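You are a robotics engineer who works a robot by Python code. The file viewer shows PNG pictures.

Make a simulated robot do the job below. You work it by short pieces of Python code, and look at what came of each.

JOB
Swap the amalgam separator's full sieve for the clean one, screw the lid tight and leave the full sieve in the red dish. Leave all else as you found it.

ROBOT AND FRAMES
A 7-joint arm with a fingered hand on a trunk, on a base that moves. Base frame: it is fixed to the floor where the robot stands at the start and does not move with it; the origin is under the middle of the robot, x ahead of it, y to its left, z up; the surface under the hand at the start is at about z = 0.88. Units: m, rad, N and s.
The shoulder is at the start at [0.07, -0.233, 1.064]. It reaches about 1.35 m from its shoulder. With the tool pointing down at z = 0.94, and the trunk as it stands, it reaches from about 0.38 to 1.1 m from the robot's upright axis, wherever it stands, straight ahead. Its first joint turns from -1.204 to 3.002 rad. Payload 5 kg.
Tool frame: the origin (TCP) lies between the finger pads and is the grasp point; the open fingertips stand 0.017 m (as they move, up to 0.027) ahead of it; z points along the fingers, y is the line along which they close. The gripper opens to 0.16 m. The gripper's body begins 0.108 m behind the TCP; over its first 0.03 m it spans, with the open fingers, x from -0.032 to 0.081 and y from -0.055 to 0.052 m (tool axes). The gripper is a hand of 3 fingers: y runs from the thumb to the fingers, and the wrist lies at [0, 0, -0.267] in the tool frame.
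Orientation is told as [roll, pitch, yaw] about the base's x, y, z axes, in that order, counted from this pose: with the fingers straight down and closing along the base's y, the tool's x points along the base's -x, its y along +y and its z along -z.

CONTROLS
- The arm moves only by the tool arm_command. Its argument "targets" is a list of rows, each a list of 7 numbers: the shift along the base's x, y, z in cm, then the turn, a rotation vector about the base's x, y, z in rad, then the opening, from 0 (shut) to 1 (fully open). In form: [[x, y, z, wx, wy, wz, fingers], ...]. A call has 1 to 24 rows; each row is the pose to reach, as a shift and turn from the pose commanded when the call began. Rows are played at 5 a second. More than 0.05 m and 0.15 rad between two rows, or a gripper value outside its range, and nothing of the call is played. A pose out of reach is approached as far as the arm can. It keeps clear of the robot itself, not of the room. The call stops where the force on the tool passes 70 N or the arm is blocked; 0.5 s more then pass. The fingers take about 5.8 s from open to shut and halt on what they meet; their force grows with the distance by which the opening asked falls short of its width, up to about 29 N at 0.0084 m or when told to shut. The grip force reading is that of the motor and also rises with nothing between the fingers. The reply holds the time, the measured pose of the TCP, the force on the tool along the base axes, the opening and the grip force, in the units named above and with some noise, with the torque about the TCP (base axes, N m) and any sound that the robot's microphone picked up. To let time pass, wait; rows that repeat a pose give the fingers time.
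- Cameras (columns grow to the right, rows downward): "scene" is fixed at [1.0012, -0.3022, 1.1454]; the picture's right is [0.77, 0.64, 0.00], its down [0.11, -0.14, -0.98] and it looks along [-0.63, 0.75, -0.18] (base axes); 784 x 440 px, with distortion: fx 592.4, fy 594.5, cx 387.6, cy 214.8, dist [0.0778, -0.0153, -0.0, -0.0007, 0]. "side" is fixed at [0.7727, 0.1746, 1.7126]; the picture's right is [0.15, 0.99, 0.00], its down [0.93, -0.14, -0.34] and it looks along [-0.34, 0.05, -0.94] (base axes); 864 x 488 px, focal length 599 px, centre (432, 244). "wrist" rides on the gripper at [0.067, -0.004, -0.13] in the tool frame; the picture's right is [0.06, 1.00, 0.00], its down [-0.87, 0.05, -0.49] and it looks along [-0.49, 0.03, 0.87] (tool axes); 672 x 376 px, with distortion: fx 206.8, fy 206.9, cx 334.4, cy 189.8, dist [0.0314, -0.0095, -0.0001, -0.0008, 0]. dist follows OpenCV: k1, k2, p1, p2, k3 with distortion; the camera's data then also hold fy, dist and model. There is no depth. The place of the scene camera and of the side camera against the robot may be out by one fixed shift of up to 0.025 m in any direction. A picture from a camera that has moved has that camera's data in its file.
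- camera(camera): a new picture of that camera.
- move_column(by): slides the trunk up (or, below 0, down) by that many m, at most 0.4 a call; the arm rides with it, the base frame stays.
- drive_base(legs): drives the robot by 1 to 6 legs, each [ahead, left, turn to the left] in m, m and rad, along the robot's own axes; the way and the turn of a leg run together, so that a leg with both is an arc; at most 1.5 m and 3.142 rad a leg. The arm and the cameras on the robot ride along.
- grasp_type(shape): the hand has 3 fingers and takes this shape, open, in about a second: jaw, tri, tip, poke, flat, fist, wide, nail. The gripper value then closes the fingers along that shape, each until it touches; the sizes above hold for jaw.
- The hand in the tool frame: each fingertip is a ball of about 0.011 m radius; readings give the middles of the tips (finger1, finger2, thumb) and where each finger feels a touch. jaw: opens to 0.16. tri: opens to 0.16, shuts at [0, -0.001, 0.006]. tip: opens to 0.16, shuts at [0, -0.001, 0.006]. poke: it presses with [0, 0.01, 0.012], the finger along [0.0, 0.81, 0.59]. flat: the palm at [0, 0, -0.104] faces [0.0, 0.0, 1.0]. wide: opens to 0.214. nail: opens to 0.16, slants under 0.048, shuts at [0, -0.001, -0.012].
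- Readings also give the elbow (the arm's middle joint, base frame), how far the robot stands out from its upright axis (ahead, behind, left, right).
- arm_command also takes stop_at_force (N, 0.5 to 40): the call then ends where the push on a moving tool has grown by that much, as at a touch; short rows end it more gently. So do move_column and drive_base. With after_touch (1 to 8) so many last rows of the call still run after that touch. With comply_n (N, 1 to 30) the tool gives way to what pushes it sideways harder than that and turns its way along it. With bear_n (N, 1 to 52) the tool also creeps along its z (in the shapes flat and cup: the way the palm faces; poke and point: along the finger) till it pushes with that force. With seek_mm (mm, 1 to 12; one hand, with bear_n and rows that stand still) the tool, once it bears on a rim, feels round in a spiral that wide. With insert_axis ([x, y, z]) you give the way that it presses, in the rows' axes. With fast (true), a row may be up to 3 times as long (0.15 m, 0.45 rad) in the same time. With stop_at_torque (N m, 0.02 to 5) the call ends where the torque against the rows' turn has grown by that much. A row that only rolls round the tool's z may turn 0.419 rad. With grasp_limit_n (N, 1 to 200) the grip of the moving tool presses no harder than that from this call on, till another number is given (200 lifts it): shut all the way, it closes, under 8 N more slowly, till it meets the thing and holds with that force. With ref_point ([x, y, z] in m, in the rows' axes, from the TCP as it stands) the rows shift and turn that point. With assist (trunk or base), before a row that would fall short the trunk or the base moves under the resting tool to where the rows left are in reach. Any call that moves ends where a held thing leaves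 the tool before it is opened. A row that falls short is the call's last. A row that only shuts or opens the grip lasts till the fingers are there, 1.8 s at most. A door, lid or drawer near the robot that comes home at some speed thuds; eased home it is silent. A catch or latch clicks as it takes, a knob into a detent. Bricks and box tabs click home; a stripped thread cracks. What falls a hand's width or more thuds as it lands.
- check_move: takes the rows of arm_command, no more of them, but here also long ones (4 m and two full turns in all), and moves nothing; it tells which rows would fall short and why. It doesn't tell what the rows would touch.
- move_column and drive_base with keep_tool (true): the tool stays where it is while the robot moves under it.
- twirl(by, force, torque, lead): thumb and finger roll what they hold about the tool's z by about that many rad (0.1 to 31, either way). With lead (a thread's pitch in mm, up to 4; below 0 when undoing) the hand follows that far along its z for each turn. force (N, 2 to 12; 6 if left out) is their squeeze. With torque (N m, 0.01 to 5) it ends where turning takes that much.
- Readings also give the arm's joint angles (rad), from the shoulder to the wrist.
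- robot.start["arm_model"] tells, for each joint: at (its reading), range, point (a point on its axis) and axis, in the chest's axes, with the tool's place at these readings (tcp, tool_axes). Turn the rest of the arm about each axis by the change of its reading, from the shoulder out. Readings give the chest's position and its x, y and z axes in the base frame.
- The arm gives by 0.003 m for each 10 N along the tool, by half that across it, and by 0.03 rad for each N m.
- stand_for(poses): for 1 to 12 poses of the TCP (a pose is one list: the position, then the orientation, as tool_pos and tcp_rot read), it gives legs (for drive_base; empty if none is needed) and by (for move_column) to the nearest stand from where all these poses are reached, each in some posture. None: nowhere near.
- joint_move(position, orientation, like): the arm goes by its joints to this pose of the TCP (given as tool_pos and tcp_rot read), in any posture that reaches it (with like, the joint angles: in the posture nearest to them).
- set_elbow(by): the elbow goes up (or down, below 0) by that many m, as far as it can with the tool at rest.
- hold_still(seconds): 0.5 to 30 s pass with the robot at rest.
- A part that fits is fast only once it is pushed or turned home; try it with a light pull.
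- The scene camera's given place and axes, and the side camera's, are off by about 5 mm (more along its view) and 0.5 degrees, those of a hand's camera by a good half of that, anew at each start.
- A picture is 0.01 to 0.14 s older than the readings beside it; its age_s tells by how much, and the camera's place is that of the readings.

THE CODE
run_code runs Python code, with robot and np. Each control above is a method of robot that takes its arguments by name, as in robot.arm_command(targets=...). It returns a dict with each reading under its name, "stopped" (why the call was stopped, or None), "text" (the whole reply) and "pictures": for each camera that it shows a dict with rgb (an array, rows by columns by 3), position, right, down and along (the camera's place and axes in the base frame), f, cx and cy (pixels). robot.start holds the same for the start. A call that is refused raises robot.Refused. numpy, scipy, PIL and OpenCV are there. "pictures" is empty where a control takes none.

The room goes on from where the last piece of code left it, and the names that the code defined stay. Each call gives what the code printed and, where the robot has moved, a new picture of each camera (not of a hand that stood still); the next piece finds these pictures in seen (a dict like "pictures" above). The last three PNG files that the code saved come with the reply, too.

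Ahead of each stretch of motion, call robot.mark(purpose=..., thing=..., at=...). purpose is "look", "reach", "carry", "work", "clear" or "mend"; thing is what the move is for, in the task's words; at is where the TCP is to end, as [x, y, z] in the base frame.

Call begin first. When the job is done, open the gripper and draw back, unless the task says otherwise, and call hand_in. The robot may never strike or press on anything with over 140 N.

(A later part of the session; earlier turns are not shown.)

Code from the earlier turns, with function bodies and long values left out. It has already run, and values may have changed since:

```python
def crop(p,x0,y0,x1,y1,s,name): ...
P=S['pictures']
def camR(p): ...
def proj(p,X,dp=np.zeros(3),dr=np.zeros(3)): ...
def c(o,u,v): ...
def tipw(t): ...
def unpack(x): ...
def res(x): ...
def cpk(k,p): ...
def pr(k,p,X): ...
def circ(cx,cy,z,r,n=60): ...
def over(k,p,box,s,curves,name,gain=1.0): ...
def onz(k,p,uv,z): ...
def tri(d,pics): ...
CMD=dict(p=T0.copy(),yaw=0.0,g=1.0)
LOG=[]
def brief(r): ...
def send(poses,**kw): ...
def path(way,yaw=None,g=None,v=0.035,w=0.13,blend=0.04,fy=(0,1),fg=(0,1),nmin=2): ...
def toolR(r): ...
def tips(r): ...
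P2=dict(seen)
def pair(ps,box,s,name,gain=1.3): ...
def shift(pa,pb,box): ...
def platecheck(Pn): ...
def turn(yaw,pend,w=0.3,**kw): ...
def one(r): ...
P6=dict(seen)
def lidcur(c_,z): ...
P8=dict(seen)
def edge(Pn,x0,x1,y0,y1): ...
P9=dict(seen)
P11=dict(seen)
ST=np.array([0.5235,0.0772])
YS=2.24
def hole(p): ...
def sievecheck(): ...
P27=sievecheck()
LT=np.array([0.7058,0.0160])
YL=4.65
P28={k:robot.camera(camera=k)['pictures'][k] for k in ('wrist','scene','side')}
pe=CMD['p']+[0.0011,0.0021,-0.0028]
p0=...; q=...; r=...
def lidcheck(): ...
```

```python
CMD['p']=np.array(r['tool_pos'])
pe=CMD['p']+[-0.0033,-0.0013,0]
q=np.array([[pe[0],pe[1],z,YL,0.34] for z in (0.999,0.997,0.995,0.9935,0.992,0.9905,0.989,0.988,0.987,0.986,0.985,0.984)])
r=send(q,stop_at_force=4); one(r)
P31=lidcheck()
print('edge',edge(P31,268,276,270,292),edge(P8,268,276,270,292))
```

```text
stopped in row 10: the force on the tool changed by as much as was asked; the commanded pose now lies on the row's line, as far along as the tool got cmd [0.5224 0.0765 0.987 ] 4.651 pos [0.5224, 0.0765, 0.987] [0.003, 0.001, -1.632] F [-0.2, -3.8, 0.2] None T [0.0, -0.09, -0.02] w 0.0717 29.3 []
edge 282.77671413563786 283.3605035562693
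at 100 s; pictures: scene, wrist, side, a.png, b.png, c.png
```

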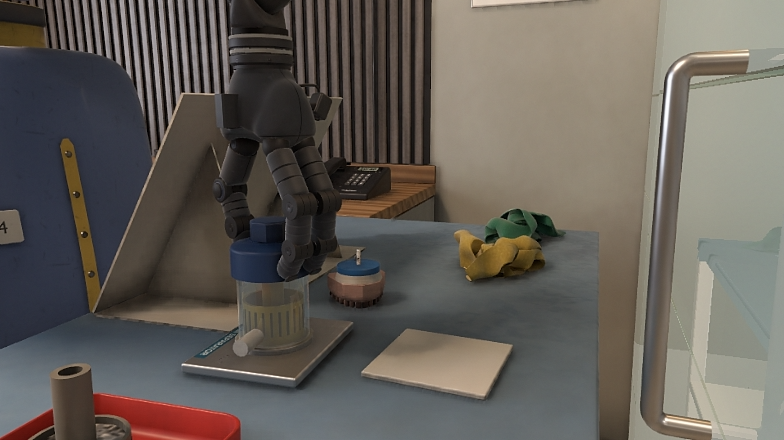

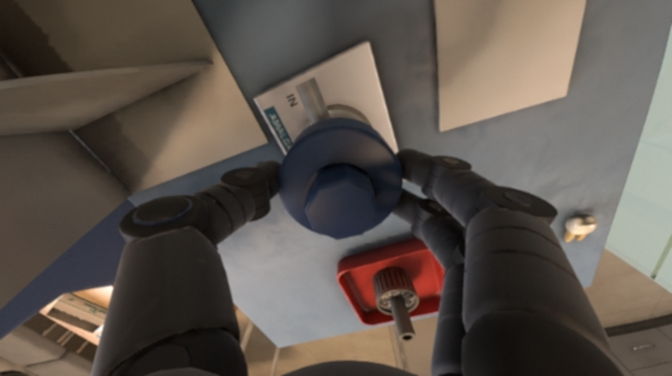

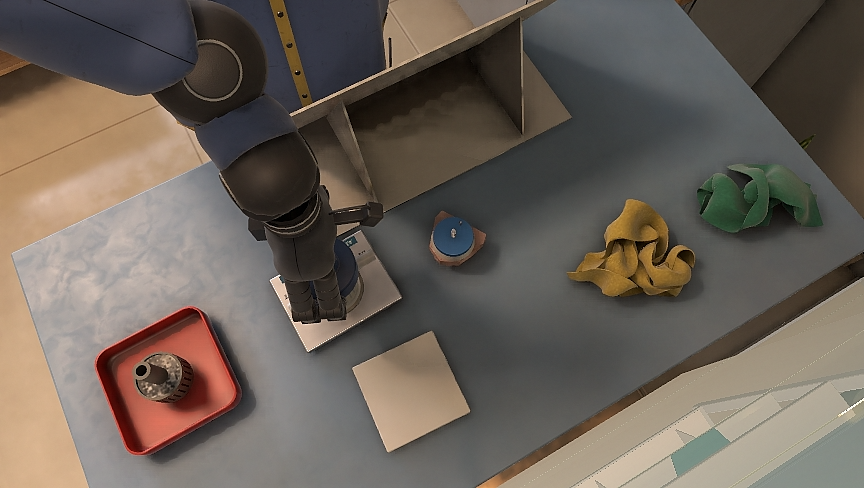

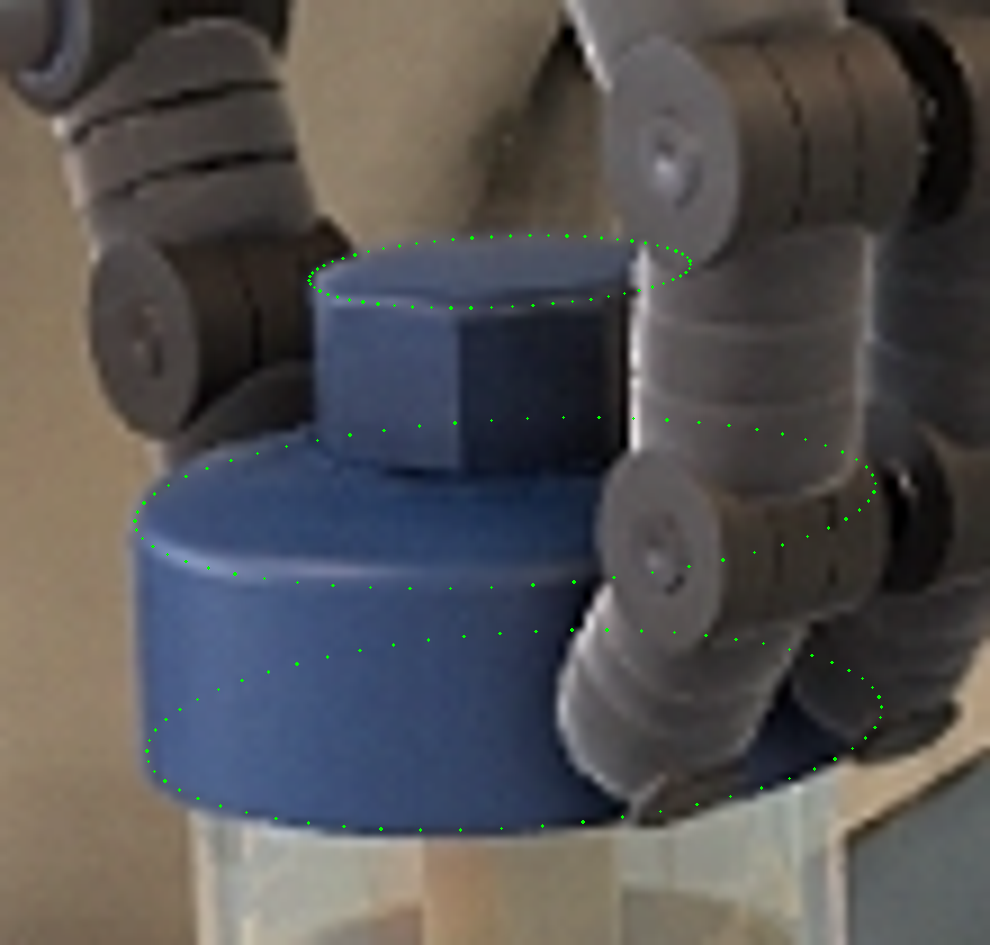

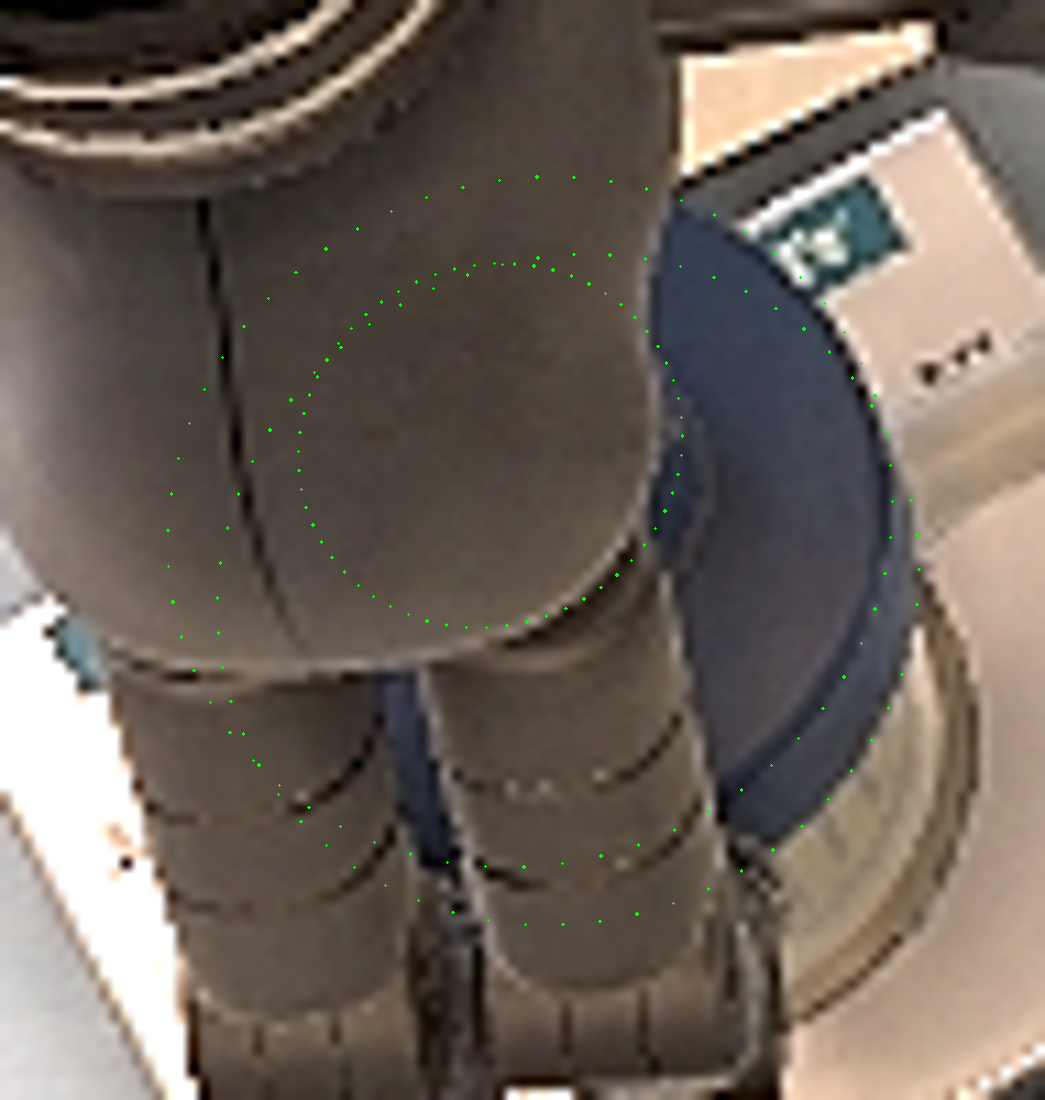

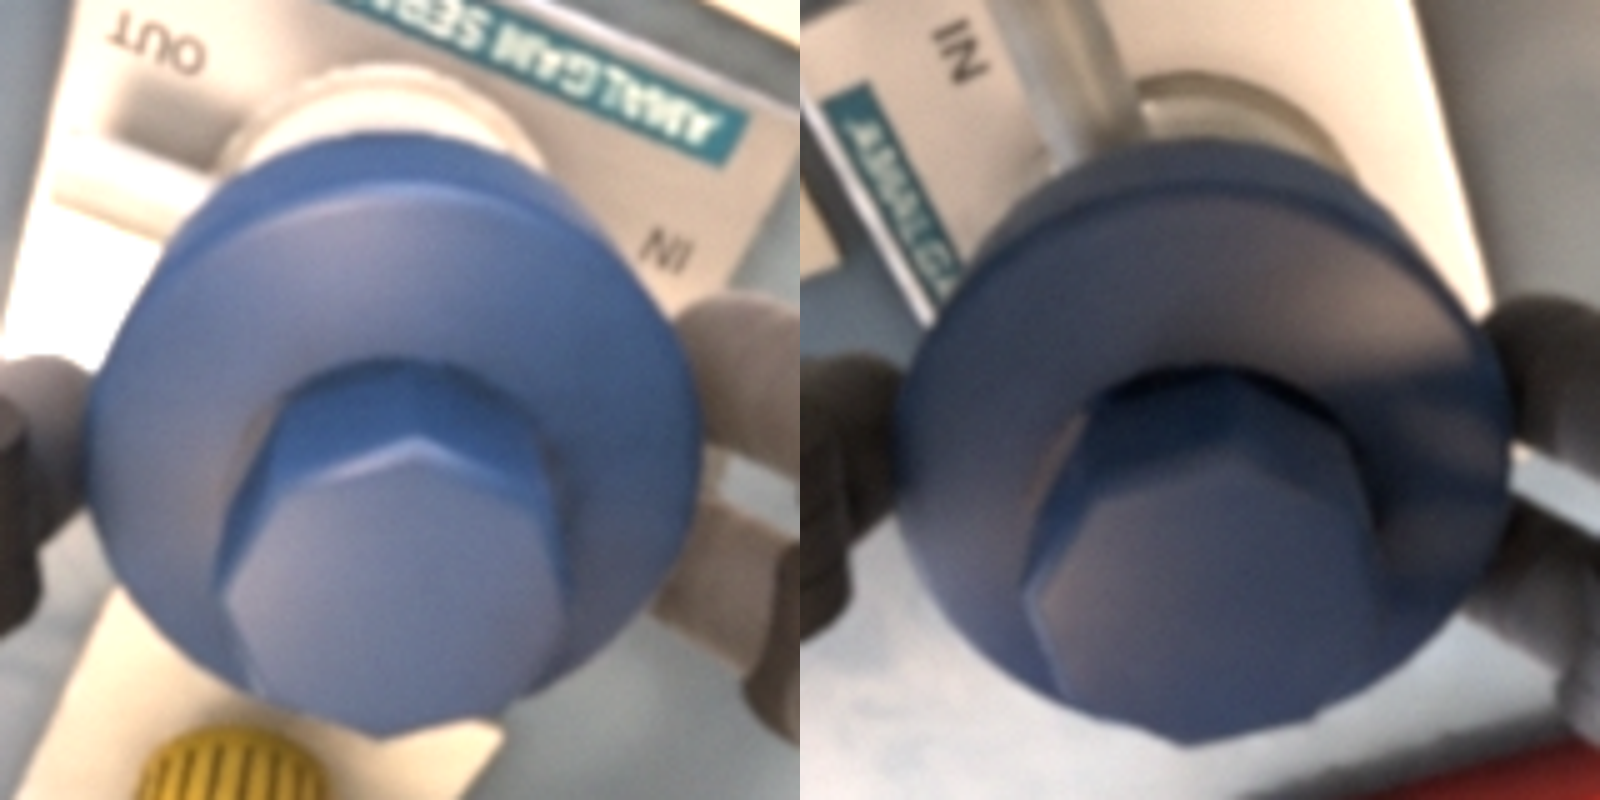

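```python
def Re(y,e): return e[0]*np.array([-np.cos(y),-np.sin(y)])+e[1]*np.array([-np.sin(y),np.cos(y)])
PITCH=0.0032/(2*np.pi)
def screw(yaw,e,Fz=6,w=0.3,**kw):
    F=np.array(LOG[-1]['contact_force'])
    y0=CMD['yaw']; n=int(np.ceil(abs(yaw-y0)/w)); t=np.arange(1,n+1)/n
    corr=np.array([*np.clip(F[:2]*0.00014,-0.0015,0.0015),np.clip((F[2]-Fz)*0.00022,-0.002,0.002)])
    q=[]
    for i,ti in enumerate(t):
        y=y0+ti*(yaw-y0)
        p=CMD['p']+np.array([*(Re(y0,e)-Re(y,e)),PITCH*(y-y0)])+corr*min(1,(i+1)/2)
        q.append([*p,y,CMD['g']])
    r=send(np.array(q),**kw); one(r)
    Pn=robot.camera(camera='scene')['pictures']; print('edges',[round(edge(Pn,x,x+6,272,296),2) for x in (245,275,295)]); platecheck(Pn)
    return r
for Pn in (P6,P31): print([round(edge(Pn,x,x+6,272,296),2) for x in (245,275,295)])
platecheck(P31)
robot.mark(purpose='work',thing='lid',at=[*map(float,ST),0.984])
e=(-0.0006,0.0011)
r=screw(2.24,e,stop_at_torque=0.4)
if not r['stopped'] and r['contact_force'][2]<16:
    r=screw(-0.8,e,stop_at_torque=0.4)
```

```text
[np.float64(285.17), np.float64(285.66), np.float64(283.86)]
[np.float64(282.97), np.float64(285.12), np.float64(283.75)]
(array([-2.419 ,  0.7946]), 0.9945465632521888)
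(array([-0.6759, -0.7668]), 0.9869057338669089)
(array([-4.9342,  0.027 ]), 0.8993408614290427)
None cmd [0.5247 0.0755 0.9845] 2.24 pos [0.5253, 0.0773, 0.9855] [0.005, 0.005, 2.24] F [3.3, 2.3, 4.8] None T [-0.06, 0.09, 0.04] w 0.0717 28.8 []
edges [np.float64(284.05), np.float64(283.74), np.float64(282.89)]
(array([-2.506 ,  0.7616]), 0.962129339373295)
(array([-0.3789, -0.7441]), 0.9241467597847407)
(array([-2.8719, -2.4838]), 0.927349047793541)
None cmd [0.5227 0.0753 0.9827] -0.8 pos [0.5234, 0.0763, 0.9834] [0.008, 0.007, -0.801] F [4.9, -2.0, 2.0] None T [-0.04, 0.0, 0.05] w 0.0716 29.1 []
edges [np.float64(285.03), np.float64(285.23), np.float64(283.8)]
(array([-2.2816,  0.7638]), 0.9376963101641212)
(array([-0.6125, -0.8124]), 0.9742492800494484)
(array([-5.0402, -0.3157]), 0.9153311111305937)
at 105 s; pictures: scene, wrist, side
```

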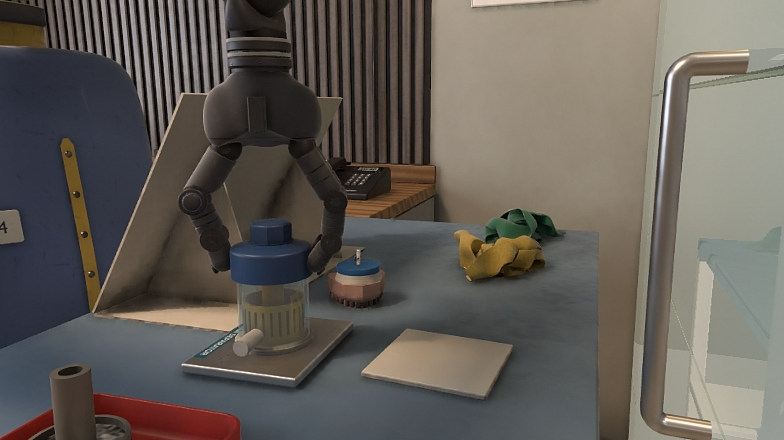

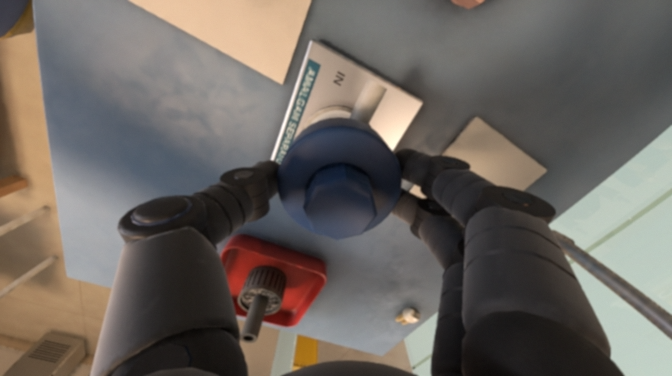

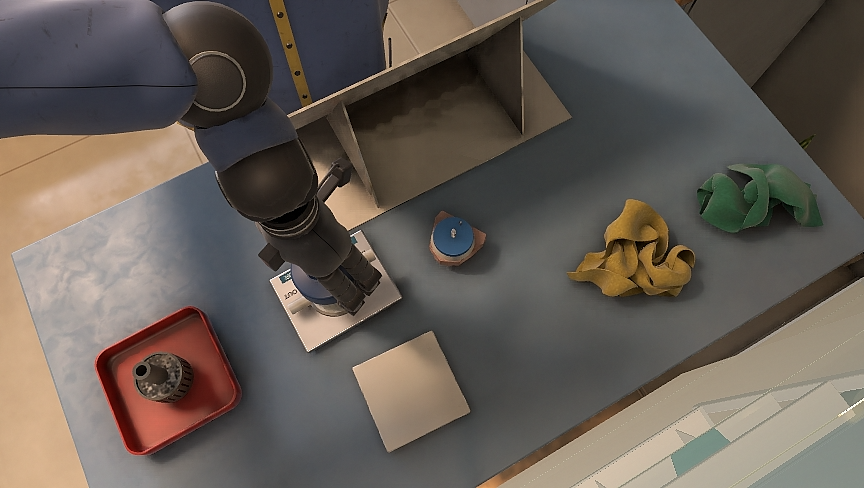

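```python
def regrip(yaw,pe):
    p0=CMD['p'].copy(); y0=CMD['yaw']; pe=np.array(pe)
    n=int(np.ceil(abs(yaw-y0)/0.385)); t=np.arange(1,n+1)/n
    q=np.vstack([[*p0,y0,0.58],np.column_stack([p0+np.outer(t,pe-p0),y0+t*(yaw-y0),np.full(n,0.58)]),[*pe,yaw,0.34]])
    r=send(q); one(r); print(r['fingertips']); return r
def ecc(r):
    f=np.array(r['fingertips']); return ((f[0,1]-f[1,1])*1.0,(0.5*(f[0,1]+f[1,1])+f[2,1])/2+0.0008)
robot.mark(purpose='reach',thing='lid',at=[*map(float,ST),0.984])
r=regrip(4.9,[0.5238,0.0754,0.9832]); e=ecc(r); print(e)
robot.mark(purpose='work',thing='lid',at=[*map(float,ST),0.9815])
r=screw(2.24,e,stop_at_torque=0.4)
if not r['stopped'] and r['contact_force'][2]<16:
    r=screw(-0.8,e,Fz=8,stop_at_torque=0.4)
```

```text
None cmd [0.5238 0.0754 0.9832] 4.9 pos [0.5231, 0.0763, 0.9825] [0.005, 0.001, -1.384] F [-0.3, -0.5, -0.3] None T [0.02, -0.05, 0.0] w 0.0714 28.7 []
[[0.0148, 0.0464, 0.0061], [-0.0151, 0.0469, 0.0055], [0.0004, -0.0483, 0.0036]]
(np.float64(-0.0005000000000000004), np.float64(-2.5000000000002776e-05))
None cmd [0.5241 0.0744 0.9805] 2.24 pos [0.5244, 0.0765, 0.9816] [0.005, 0.001, 2.233] F [2.6, 4.2, 3.2] None T [-0.01, 0.05, 0.02] w 0.0712 29.5 []
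edges [np.float64(286.52), np.float64(286.22), np.float64(284.5)]
(array([-2.4871,  0.7789]), 0.9605690265710674)
(array([-0.4156, -0.762 ]), 0.9245428972645295)
(array([-2.5764, -2.7387]), 0.9264576364913787)
None cmd [0.5239 0.0758 0.9779] -0.8 pos [0.525, 0.0755, 0.9802] [0.008, 0.001, -0.807] F [3.3, -3.1, 4.3] None T [-0.04, -0.01, 0.05] w 0.0712 28.8 []
edges [np.float64(287.97), np.float64(288.1), np.float64(285.68)]
(array([-2.2436,  0.759 ]), 0.9368261584376107)
(array([-0.5968, -0.8094]), 0.9748811466770941)
(array([-5.1506, -0.1352]), 0.9148437739792119)
at 116 s; pictures: scene, wrist, side
```

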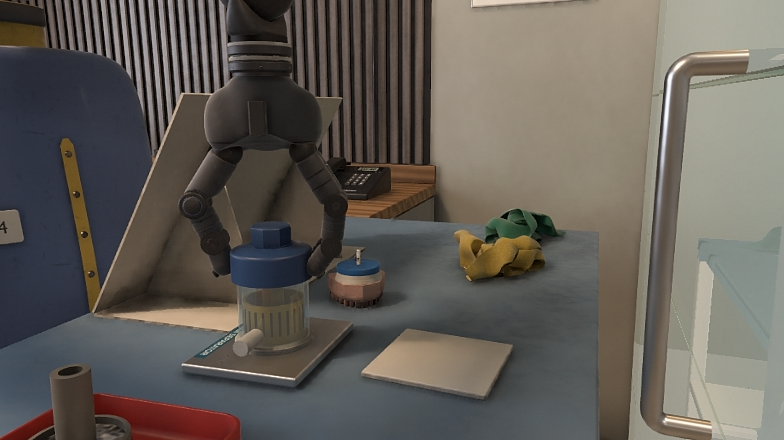

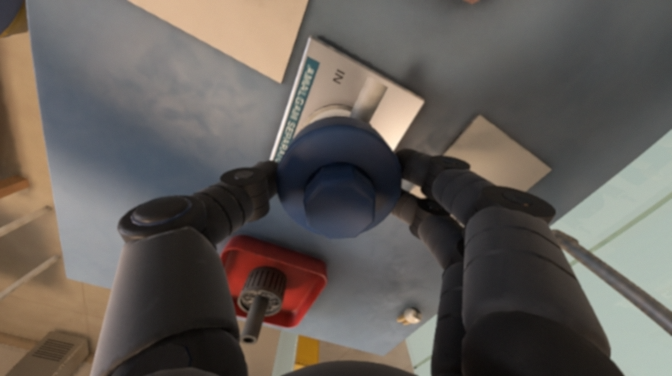

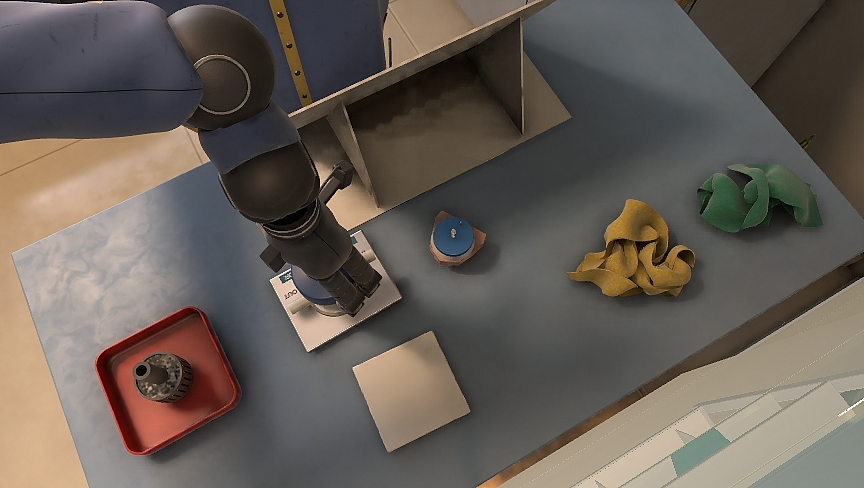

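```python
P32=dict(seen)
robot.mark(purpose='reach',thing='lid',at=[*map(float,ST),0.981])
r=regrip(2.0,[0.5240,0.0753,0.9793]); e=ecc(r); print(e)
P33={k:robot.camera(camera=k)['pictures'][k] for k in ('wrist','scene','side')}
robot.mark(purpose='work',thing='lid',at=[*map(float,ST),0.980])
def screw2(dys,e,Fz=10,**kw):
    F=np.array(LOG[-1]['contact_force']); y0=CMD['yaw']
    corr=np.array([*np.clip(F[:2]*0.00014,-0.0015,0.0015),np.clip((F[2]-Fz)*0.00025,-0.003,0.003)])
    q=[[*(CMD['p']+np.array([*(Re(y0,e)-Re(y0+d,e)),PITCH*d])+corr*min(1,(i+1)/2)),y0+d,CMD['g']] for i,d in enumerate(np.cumsum(dys))]
    r=send(np.array(q),**kw); one(r)
    Pn=robot.camera(camera='scene')['pictures']; print('edges',[round(edge(Pn,x,x+6,272,296),2) for x in (245,275,295)]); platecheck(Pn)
    return r
r=screw2([-0.12]*7+[-0.06]*17,e,stop_at_torque=0.25)
print(r['text'])
```

```text
None cmd [0.524  0.0753 0.9793] 2.0 pos [0.5235, 0.0781, 0.9793] [0.008, 0.0, 2.0] F [3.9, 0.6, 0.2] None T [-0.02, 0.02, -0.03] w 0.0716 29.2 []
[[0.0148, 0.0455, 0.0054], [-0.015, 0.0465, 0.006], [-0.0001, -0.0499, 0.0046]]
(np.float64(-0.0010000000000000009), np.float64(-0.0011500000000000004))
stopped in row 15: the torque grew by the amount asked; the commanded pose is now the measured one cmd [0.5239 0.0774 0.9793] 0.722 pos [0.5239, 0.0774, 0.9793] [0.007, 0.0, 0.722] F [1.6, -2.3, 0.1] None T [0.03, -0.01, -0.11] w 0.0716 29.4 []
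edges [np.float64(290.58), np.float64(290.9), np.float64(286.11)]
(array([-2.3595,  0.7398]), 0.9383906425363064)
(array([-0.5468, -0.8121]), 0.9526331539021641)
(array([-5.0184,  0.1277]), 0.9063051992346618)
t: 124.8
tool_pos: [0.5239, 0.0774, 0.9793]
tcp_rot: [0.007, 0.0, 0.722]
contact_force: [1.6, -2.3, 0.1]
ft_torque: [0.03, -0.01, -0.11]
gripper_width: 0.0716
grip_force: 29.4
shape: jaw
fingertips: [[0.0148, 0.0455, 0.0054], [-0.015, 0.0465, 0.006], [-0.0001, -0.0499, 0.0046]]
touch: [[0.0133, 0.0382, 0.0061], [-0.0135, 0.0381, 0.0053], [-0.0009, -0.0417, 0.0049]]
joint angles: [2.389, 0.262, -1.845, 2.128, -1.082, 0.639, 1.194]
elbow: [0.4562, -0.3431, 1.4591]
joints allow a turn about the tool's z of: [1.745, -4.363]
trunk travel left (down, up): [-0.454, 0.486]
robot x, y, heading: [0.0023, -0.0002, 0.001]
stands out: [0.596, 0.28, 0.28, 0.434]
chest position: [0.0043, -0.0022, 1.0637]
chest axes: [[1.0, 0.0, -0.0038], [0.0, 1.0, 0.0023], [0.0038, -0.0023, 1.0]]
stopped in row 15: the torque grew by the amount asked; the commanded pose is now the measured one
at 125 s; pictures: scene, wrist, side
```

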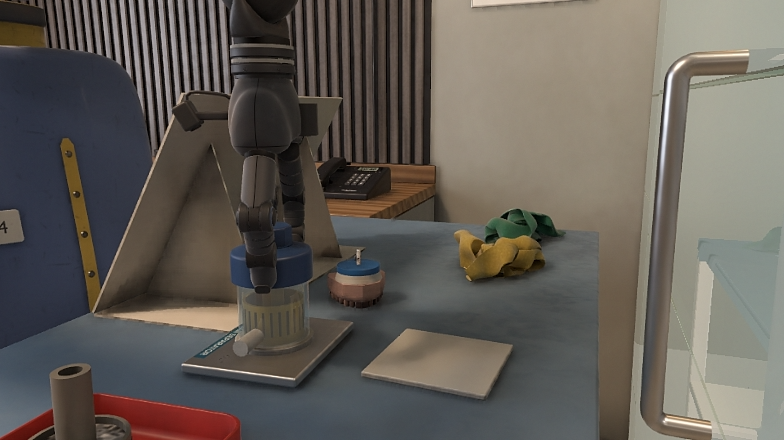

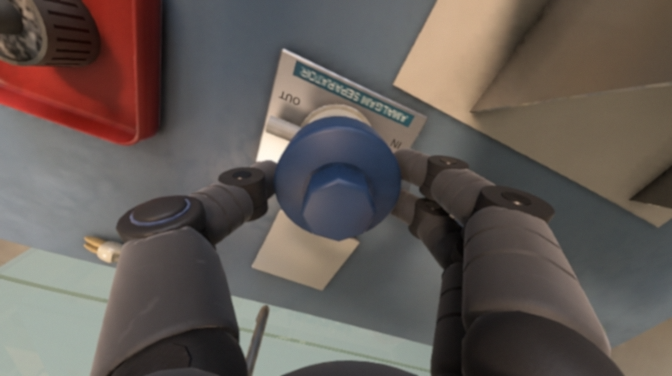

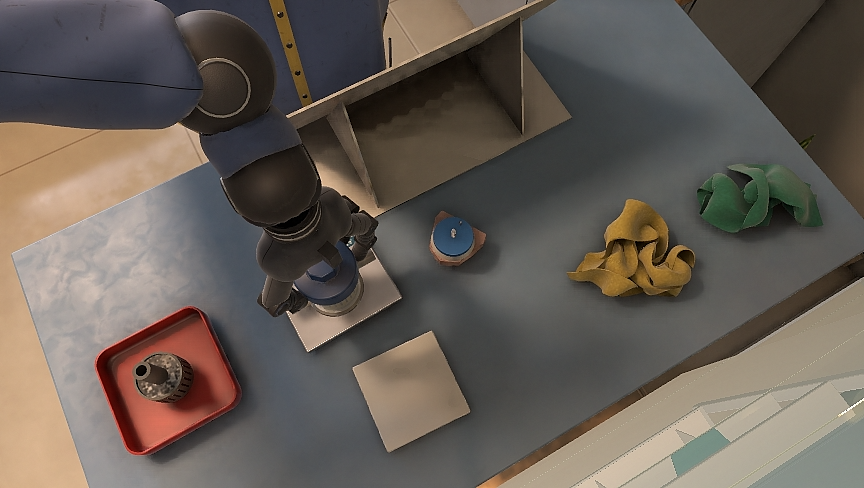

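```python
P34=dict(seen)
robot.mark(purpose='work',thing='lid',at=[*map(float,ST),0.979])
r=screw2([-0.01,-0.015]+[-0.025]*18,e,Fz=14,stop_at_torque=1.0)
print(r['text'])
P35={k:robot.camera(camera=k)['pictures'][k] for k in ('wrist','scene','side')}
pair([P33['wrist'],P34['wrist'],P35['wrist']],(260,100,420,260),4,'a.png',1.6)
pair([P34['side'],P35['side']],(260,220,410,360),5,'b.png',1.3)
```

```text
stopped in row 11: the torque grew by the amount asked; the commanded pose is now the measured one cmd [0.5237 0.0773 0.9791] 0.548 pos [0.5237, 0.0773, 0.9791] [0.003, -0.002, 0.548] F [-0.6, -1.4, 1.2] None T [0.1, 0.09, 0.39] w 0.0715 28.8 []
edges [np.float64(292.5), np.float64(288.73), np.float64(285.98)]
(array([-2.3715,  0.7311]), 0.9388997024763551)
(array([-0.5646, -0.7929]), 0.9588177172376622)
(array([-4.835 , -0.1306]), 0.9191880416374077)
t: 127.4
tool_pos: [0.5237, 0.0773, 0.9791]
tcp_rot: [0.003, -0.002, 0.548]
contact_force: [-0.6, -1.4, 1.2]
ft_torque: [0.1, 0.09, 0.39]
gripper_width: 0.0715
grip_force: 28.8
shape: jaw
fingertips: [[0.0148, 0.0455, 0.0054], [-0.015, 0.0465, 0.006], [-0.0001, -0.0499, 0.0046]]
touch: [[0.0131, 0.0381, 0.0062], [-0.014, 0.0382, 0.006], [-0.0011, -0.0411, 0.0055]]
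joint angles: [2.372, 0.265, -1.824, 2.128, -1.108, 0.63, 1.365]
elbow: [0.4608, -0.3457, 1.4513]
joints allow a turn about the tool's z of: [1.571, -4.538]
trunk travel left (down, up): [-0.454, 0.486]
robot x, y, heading: [0.0023, -0.0002, 0.001]
stands out: [0.587, 0.28, 0.28, 0.435]
chest position: [0.0042, -0.0023, 1.0636]
chest axes: [[1.0, -0.0001, -0.0037], [0.0001, 1.0, 0.0023], [0.0037, -0.0023, 1.0]]
stopped in row 11: the torque grew by the amount asked; the commanded pose is now the measured one
at 127 s; pictures: scene, wrist, side, a.png, b.png
```

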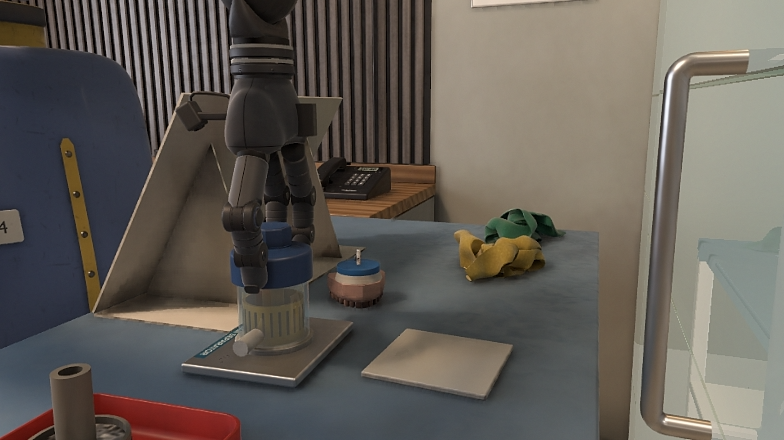

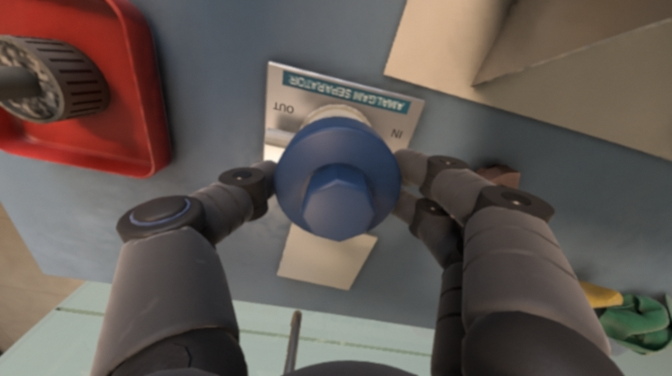

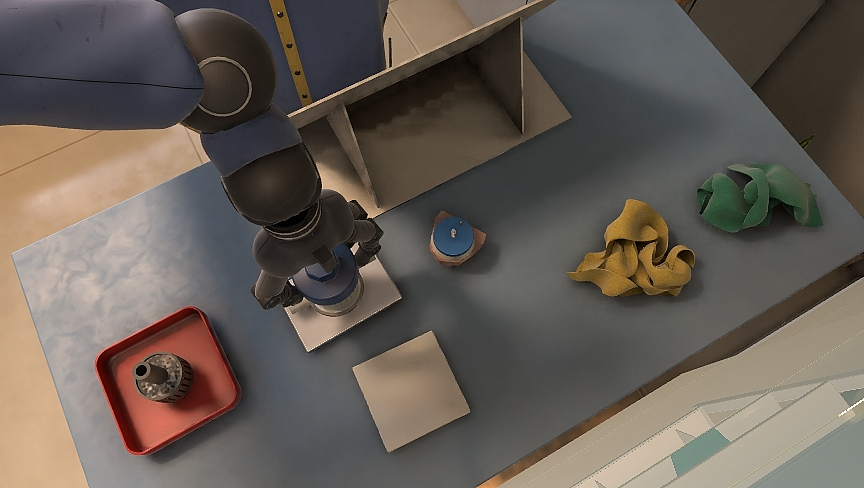

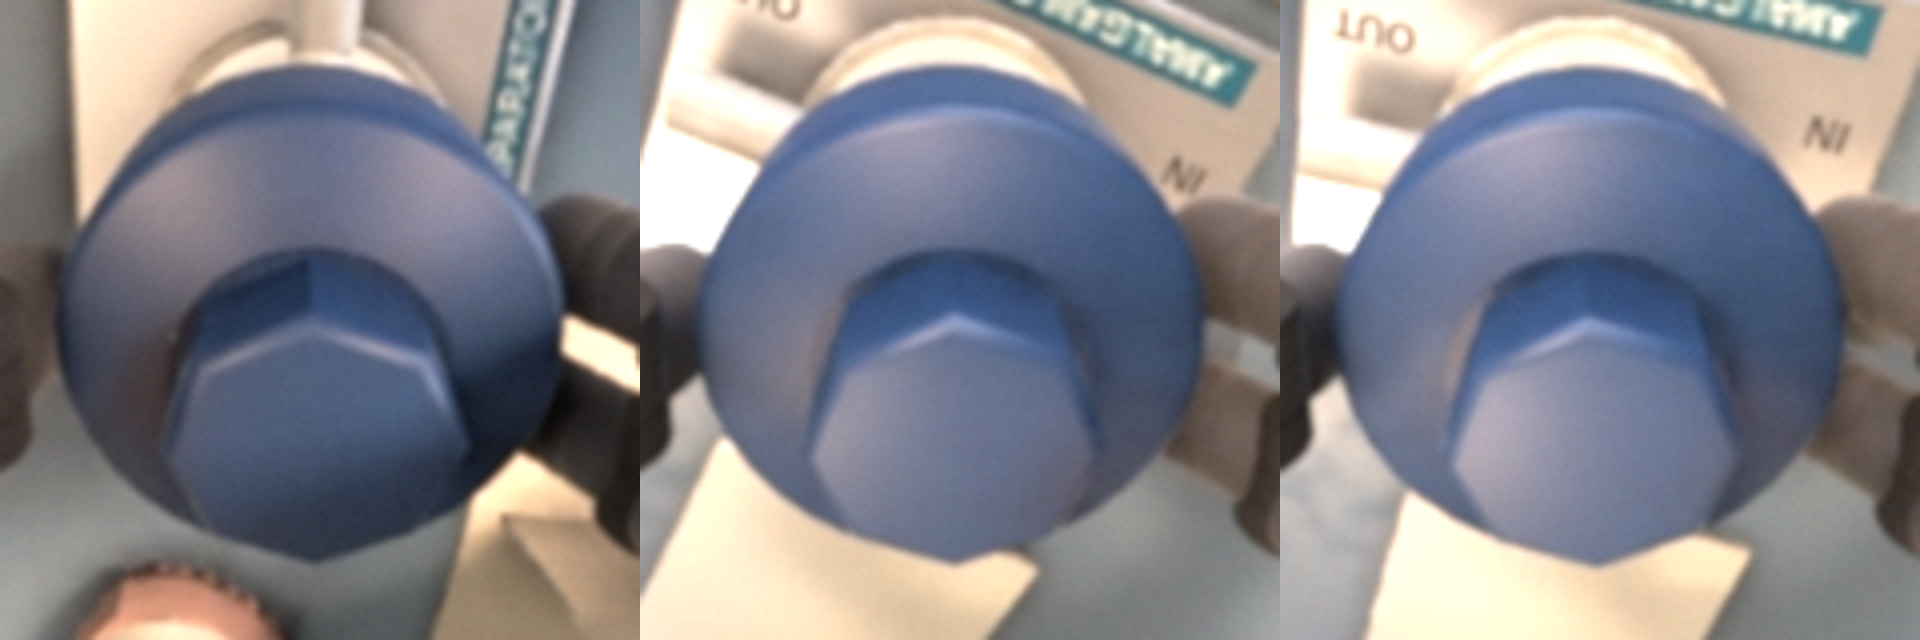

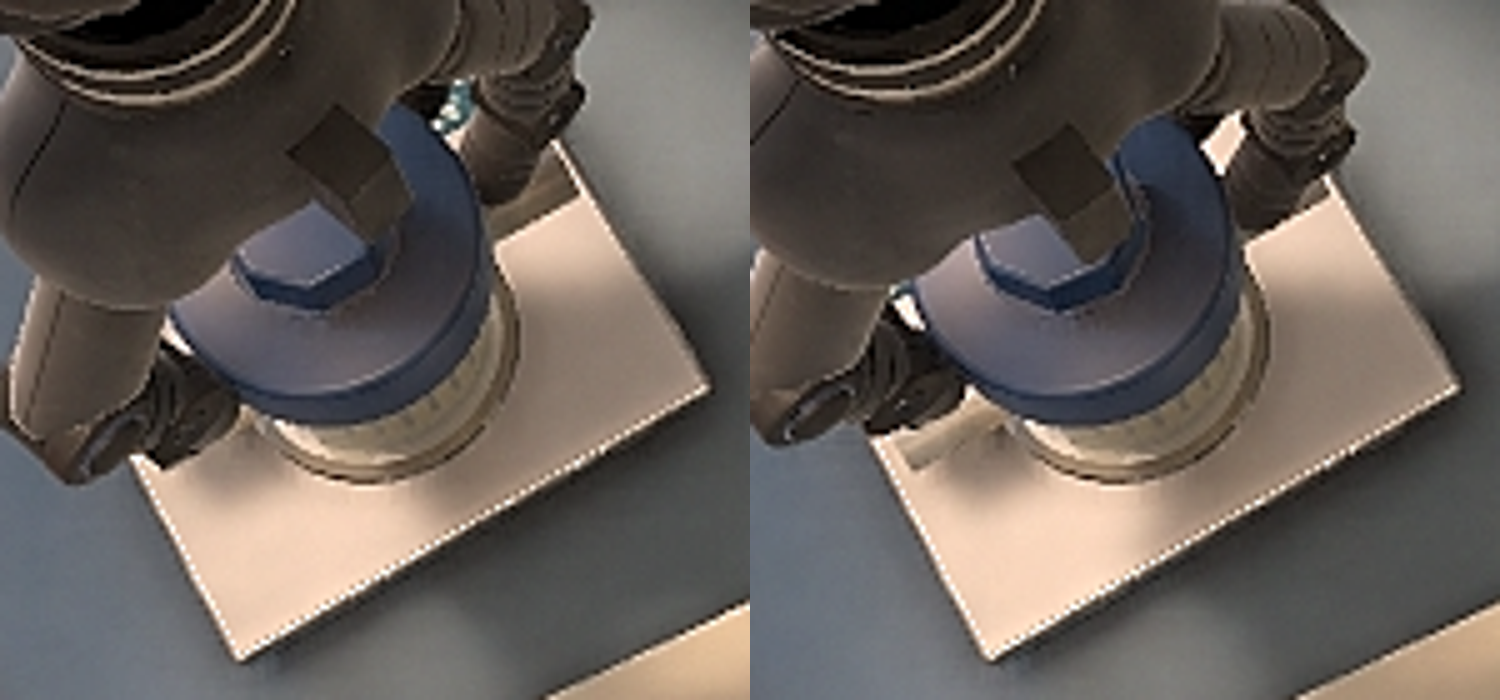

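```python
p0=CMD['p'].copy()
robot.mark(purpose='clear',thing='lid',at=[0.56,0.10,1.14])
q1=np.array([[*p0,CMD['yaw'],0.6]]); CMD['g']=0.6
q2=path([[*p0[:2],1.06],[0.56,0.10,1.14]],g=0.9,v=0.025)
r=send(np.vstack([q1,q2])); one(r)
```

```text
None cmd [0.56 0.1  1.14] 0.548 pos [0.5612, 0.1016, 1.1377] [0.003, -0.001, 0.536] F [0.3, 0.4, -0.3] None T [0.05, -0.01, -0.01] w 0.1429 0.0 []
at 131 s; pictures: scene, wrist, side
```

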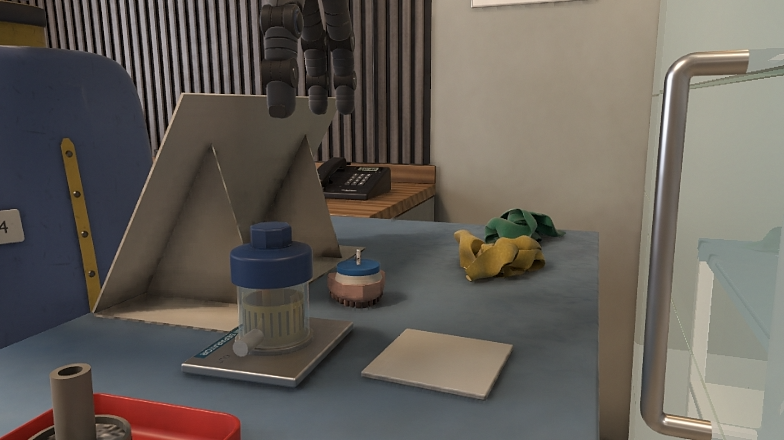

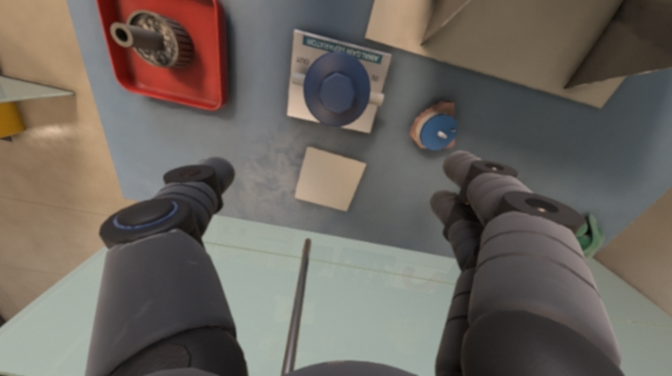

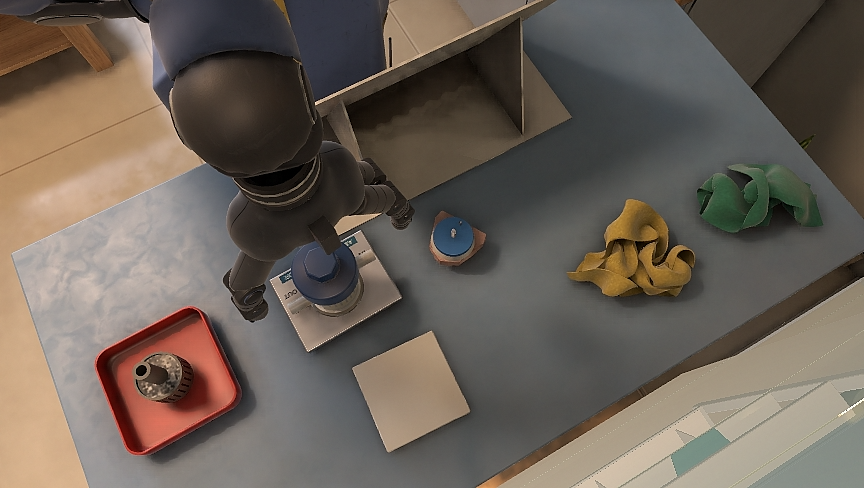

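```python
PE=dict(seen)
pair([P['scene'],PE['scene']],(175,205,365,395),4,'a.png',1.4)
pair([P['side'],PE['side']],(60,130,860,488),1,'b.png',1.2)
print(edge(P,278,286,274,298),edge(P2,278,286,274,298),edge(PE,275,283,274,298))
print([l for r_ in LOG for l in r_['text'].split('\n') if any(w in l.lower() for w in ('sound','thud','crack','click','heard'))])
```

```text
288.29400335702445 288.4842780166766 288.19114500035295
[]
at 131 s; pictures: a.png, b.png
```

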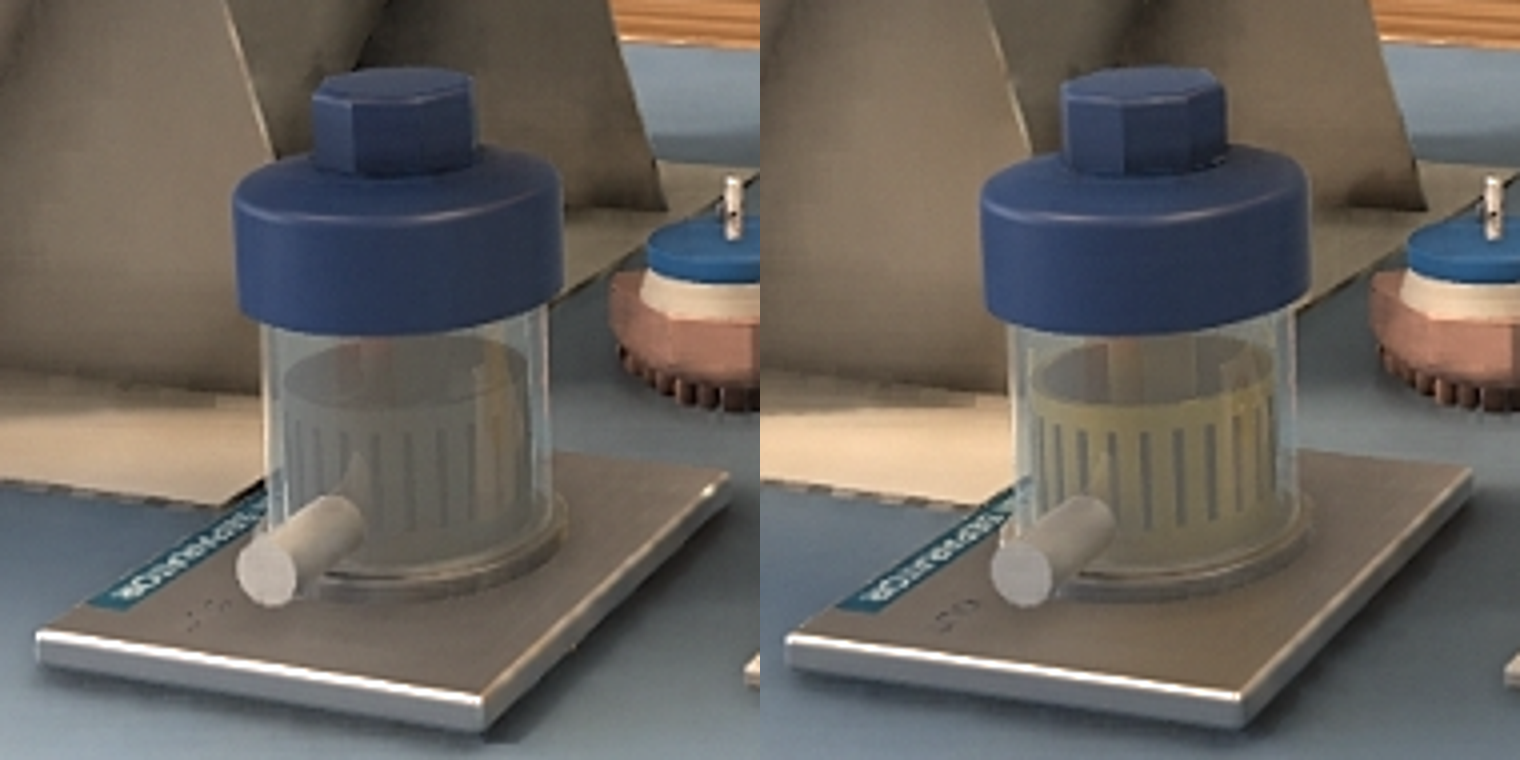

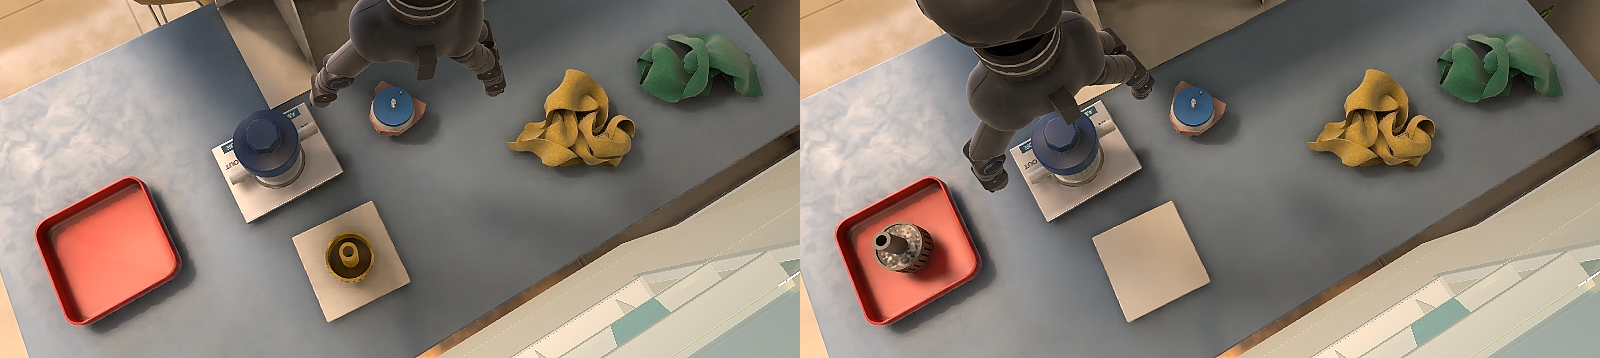

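Request:
hand_in()

```text
Handed in.
```

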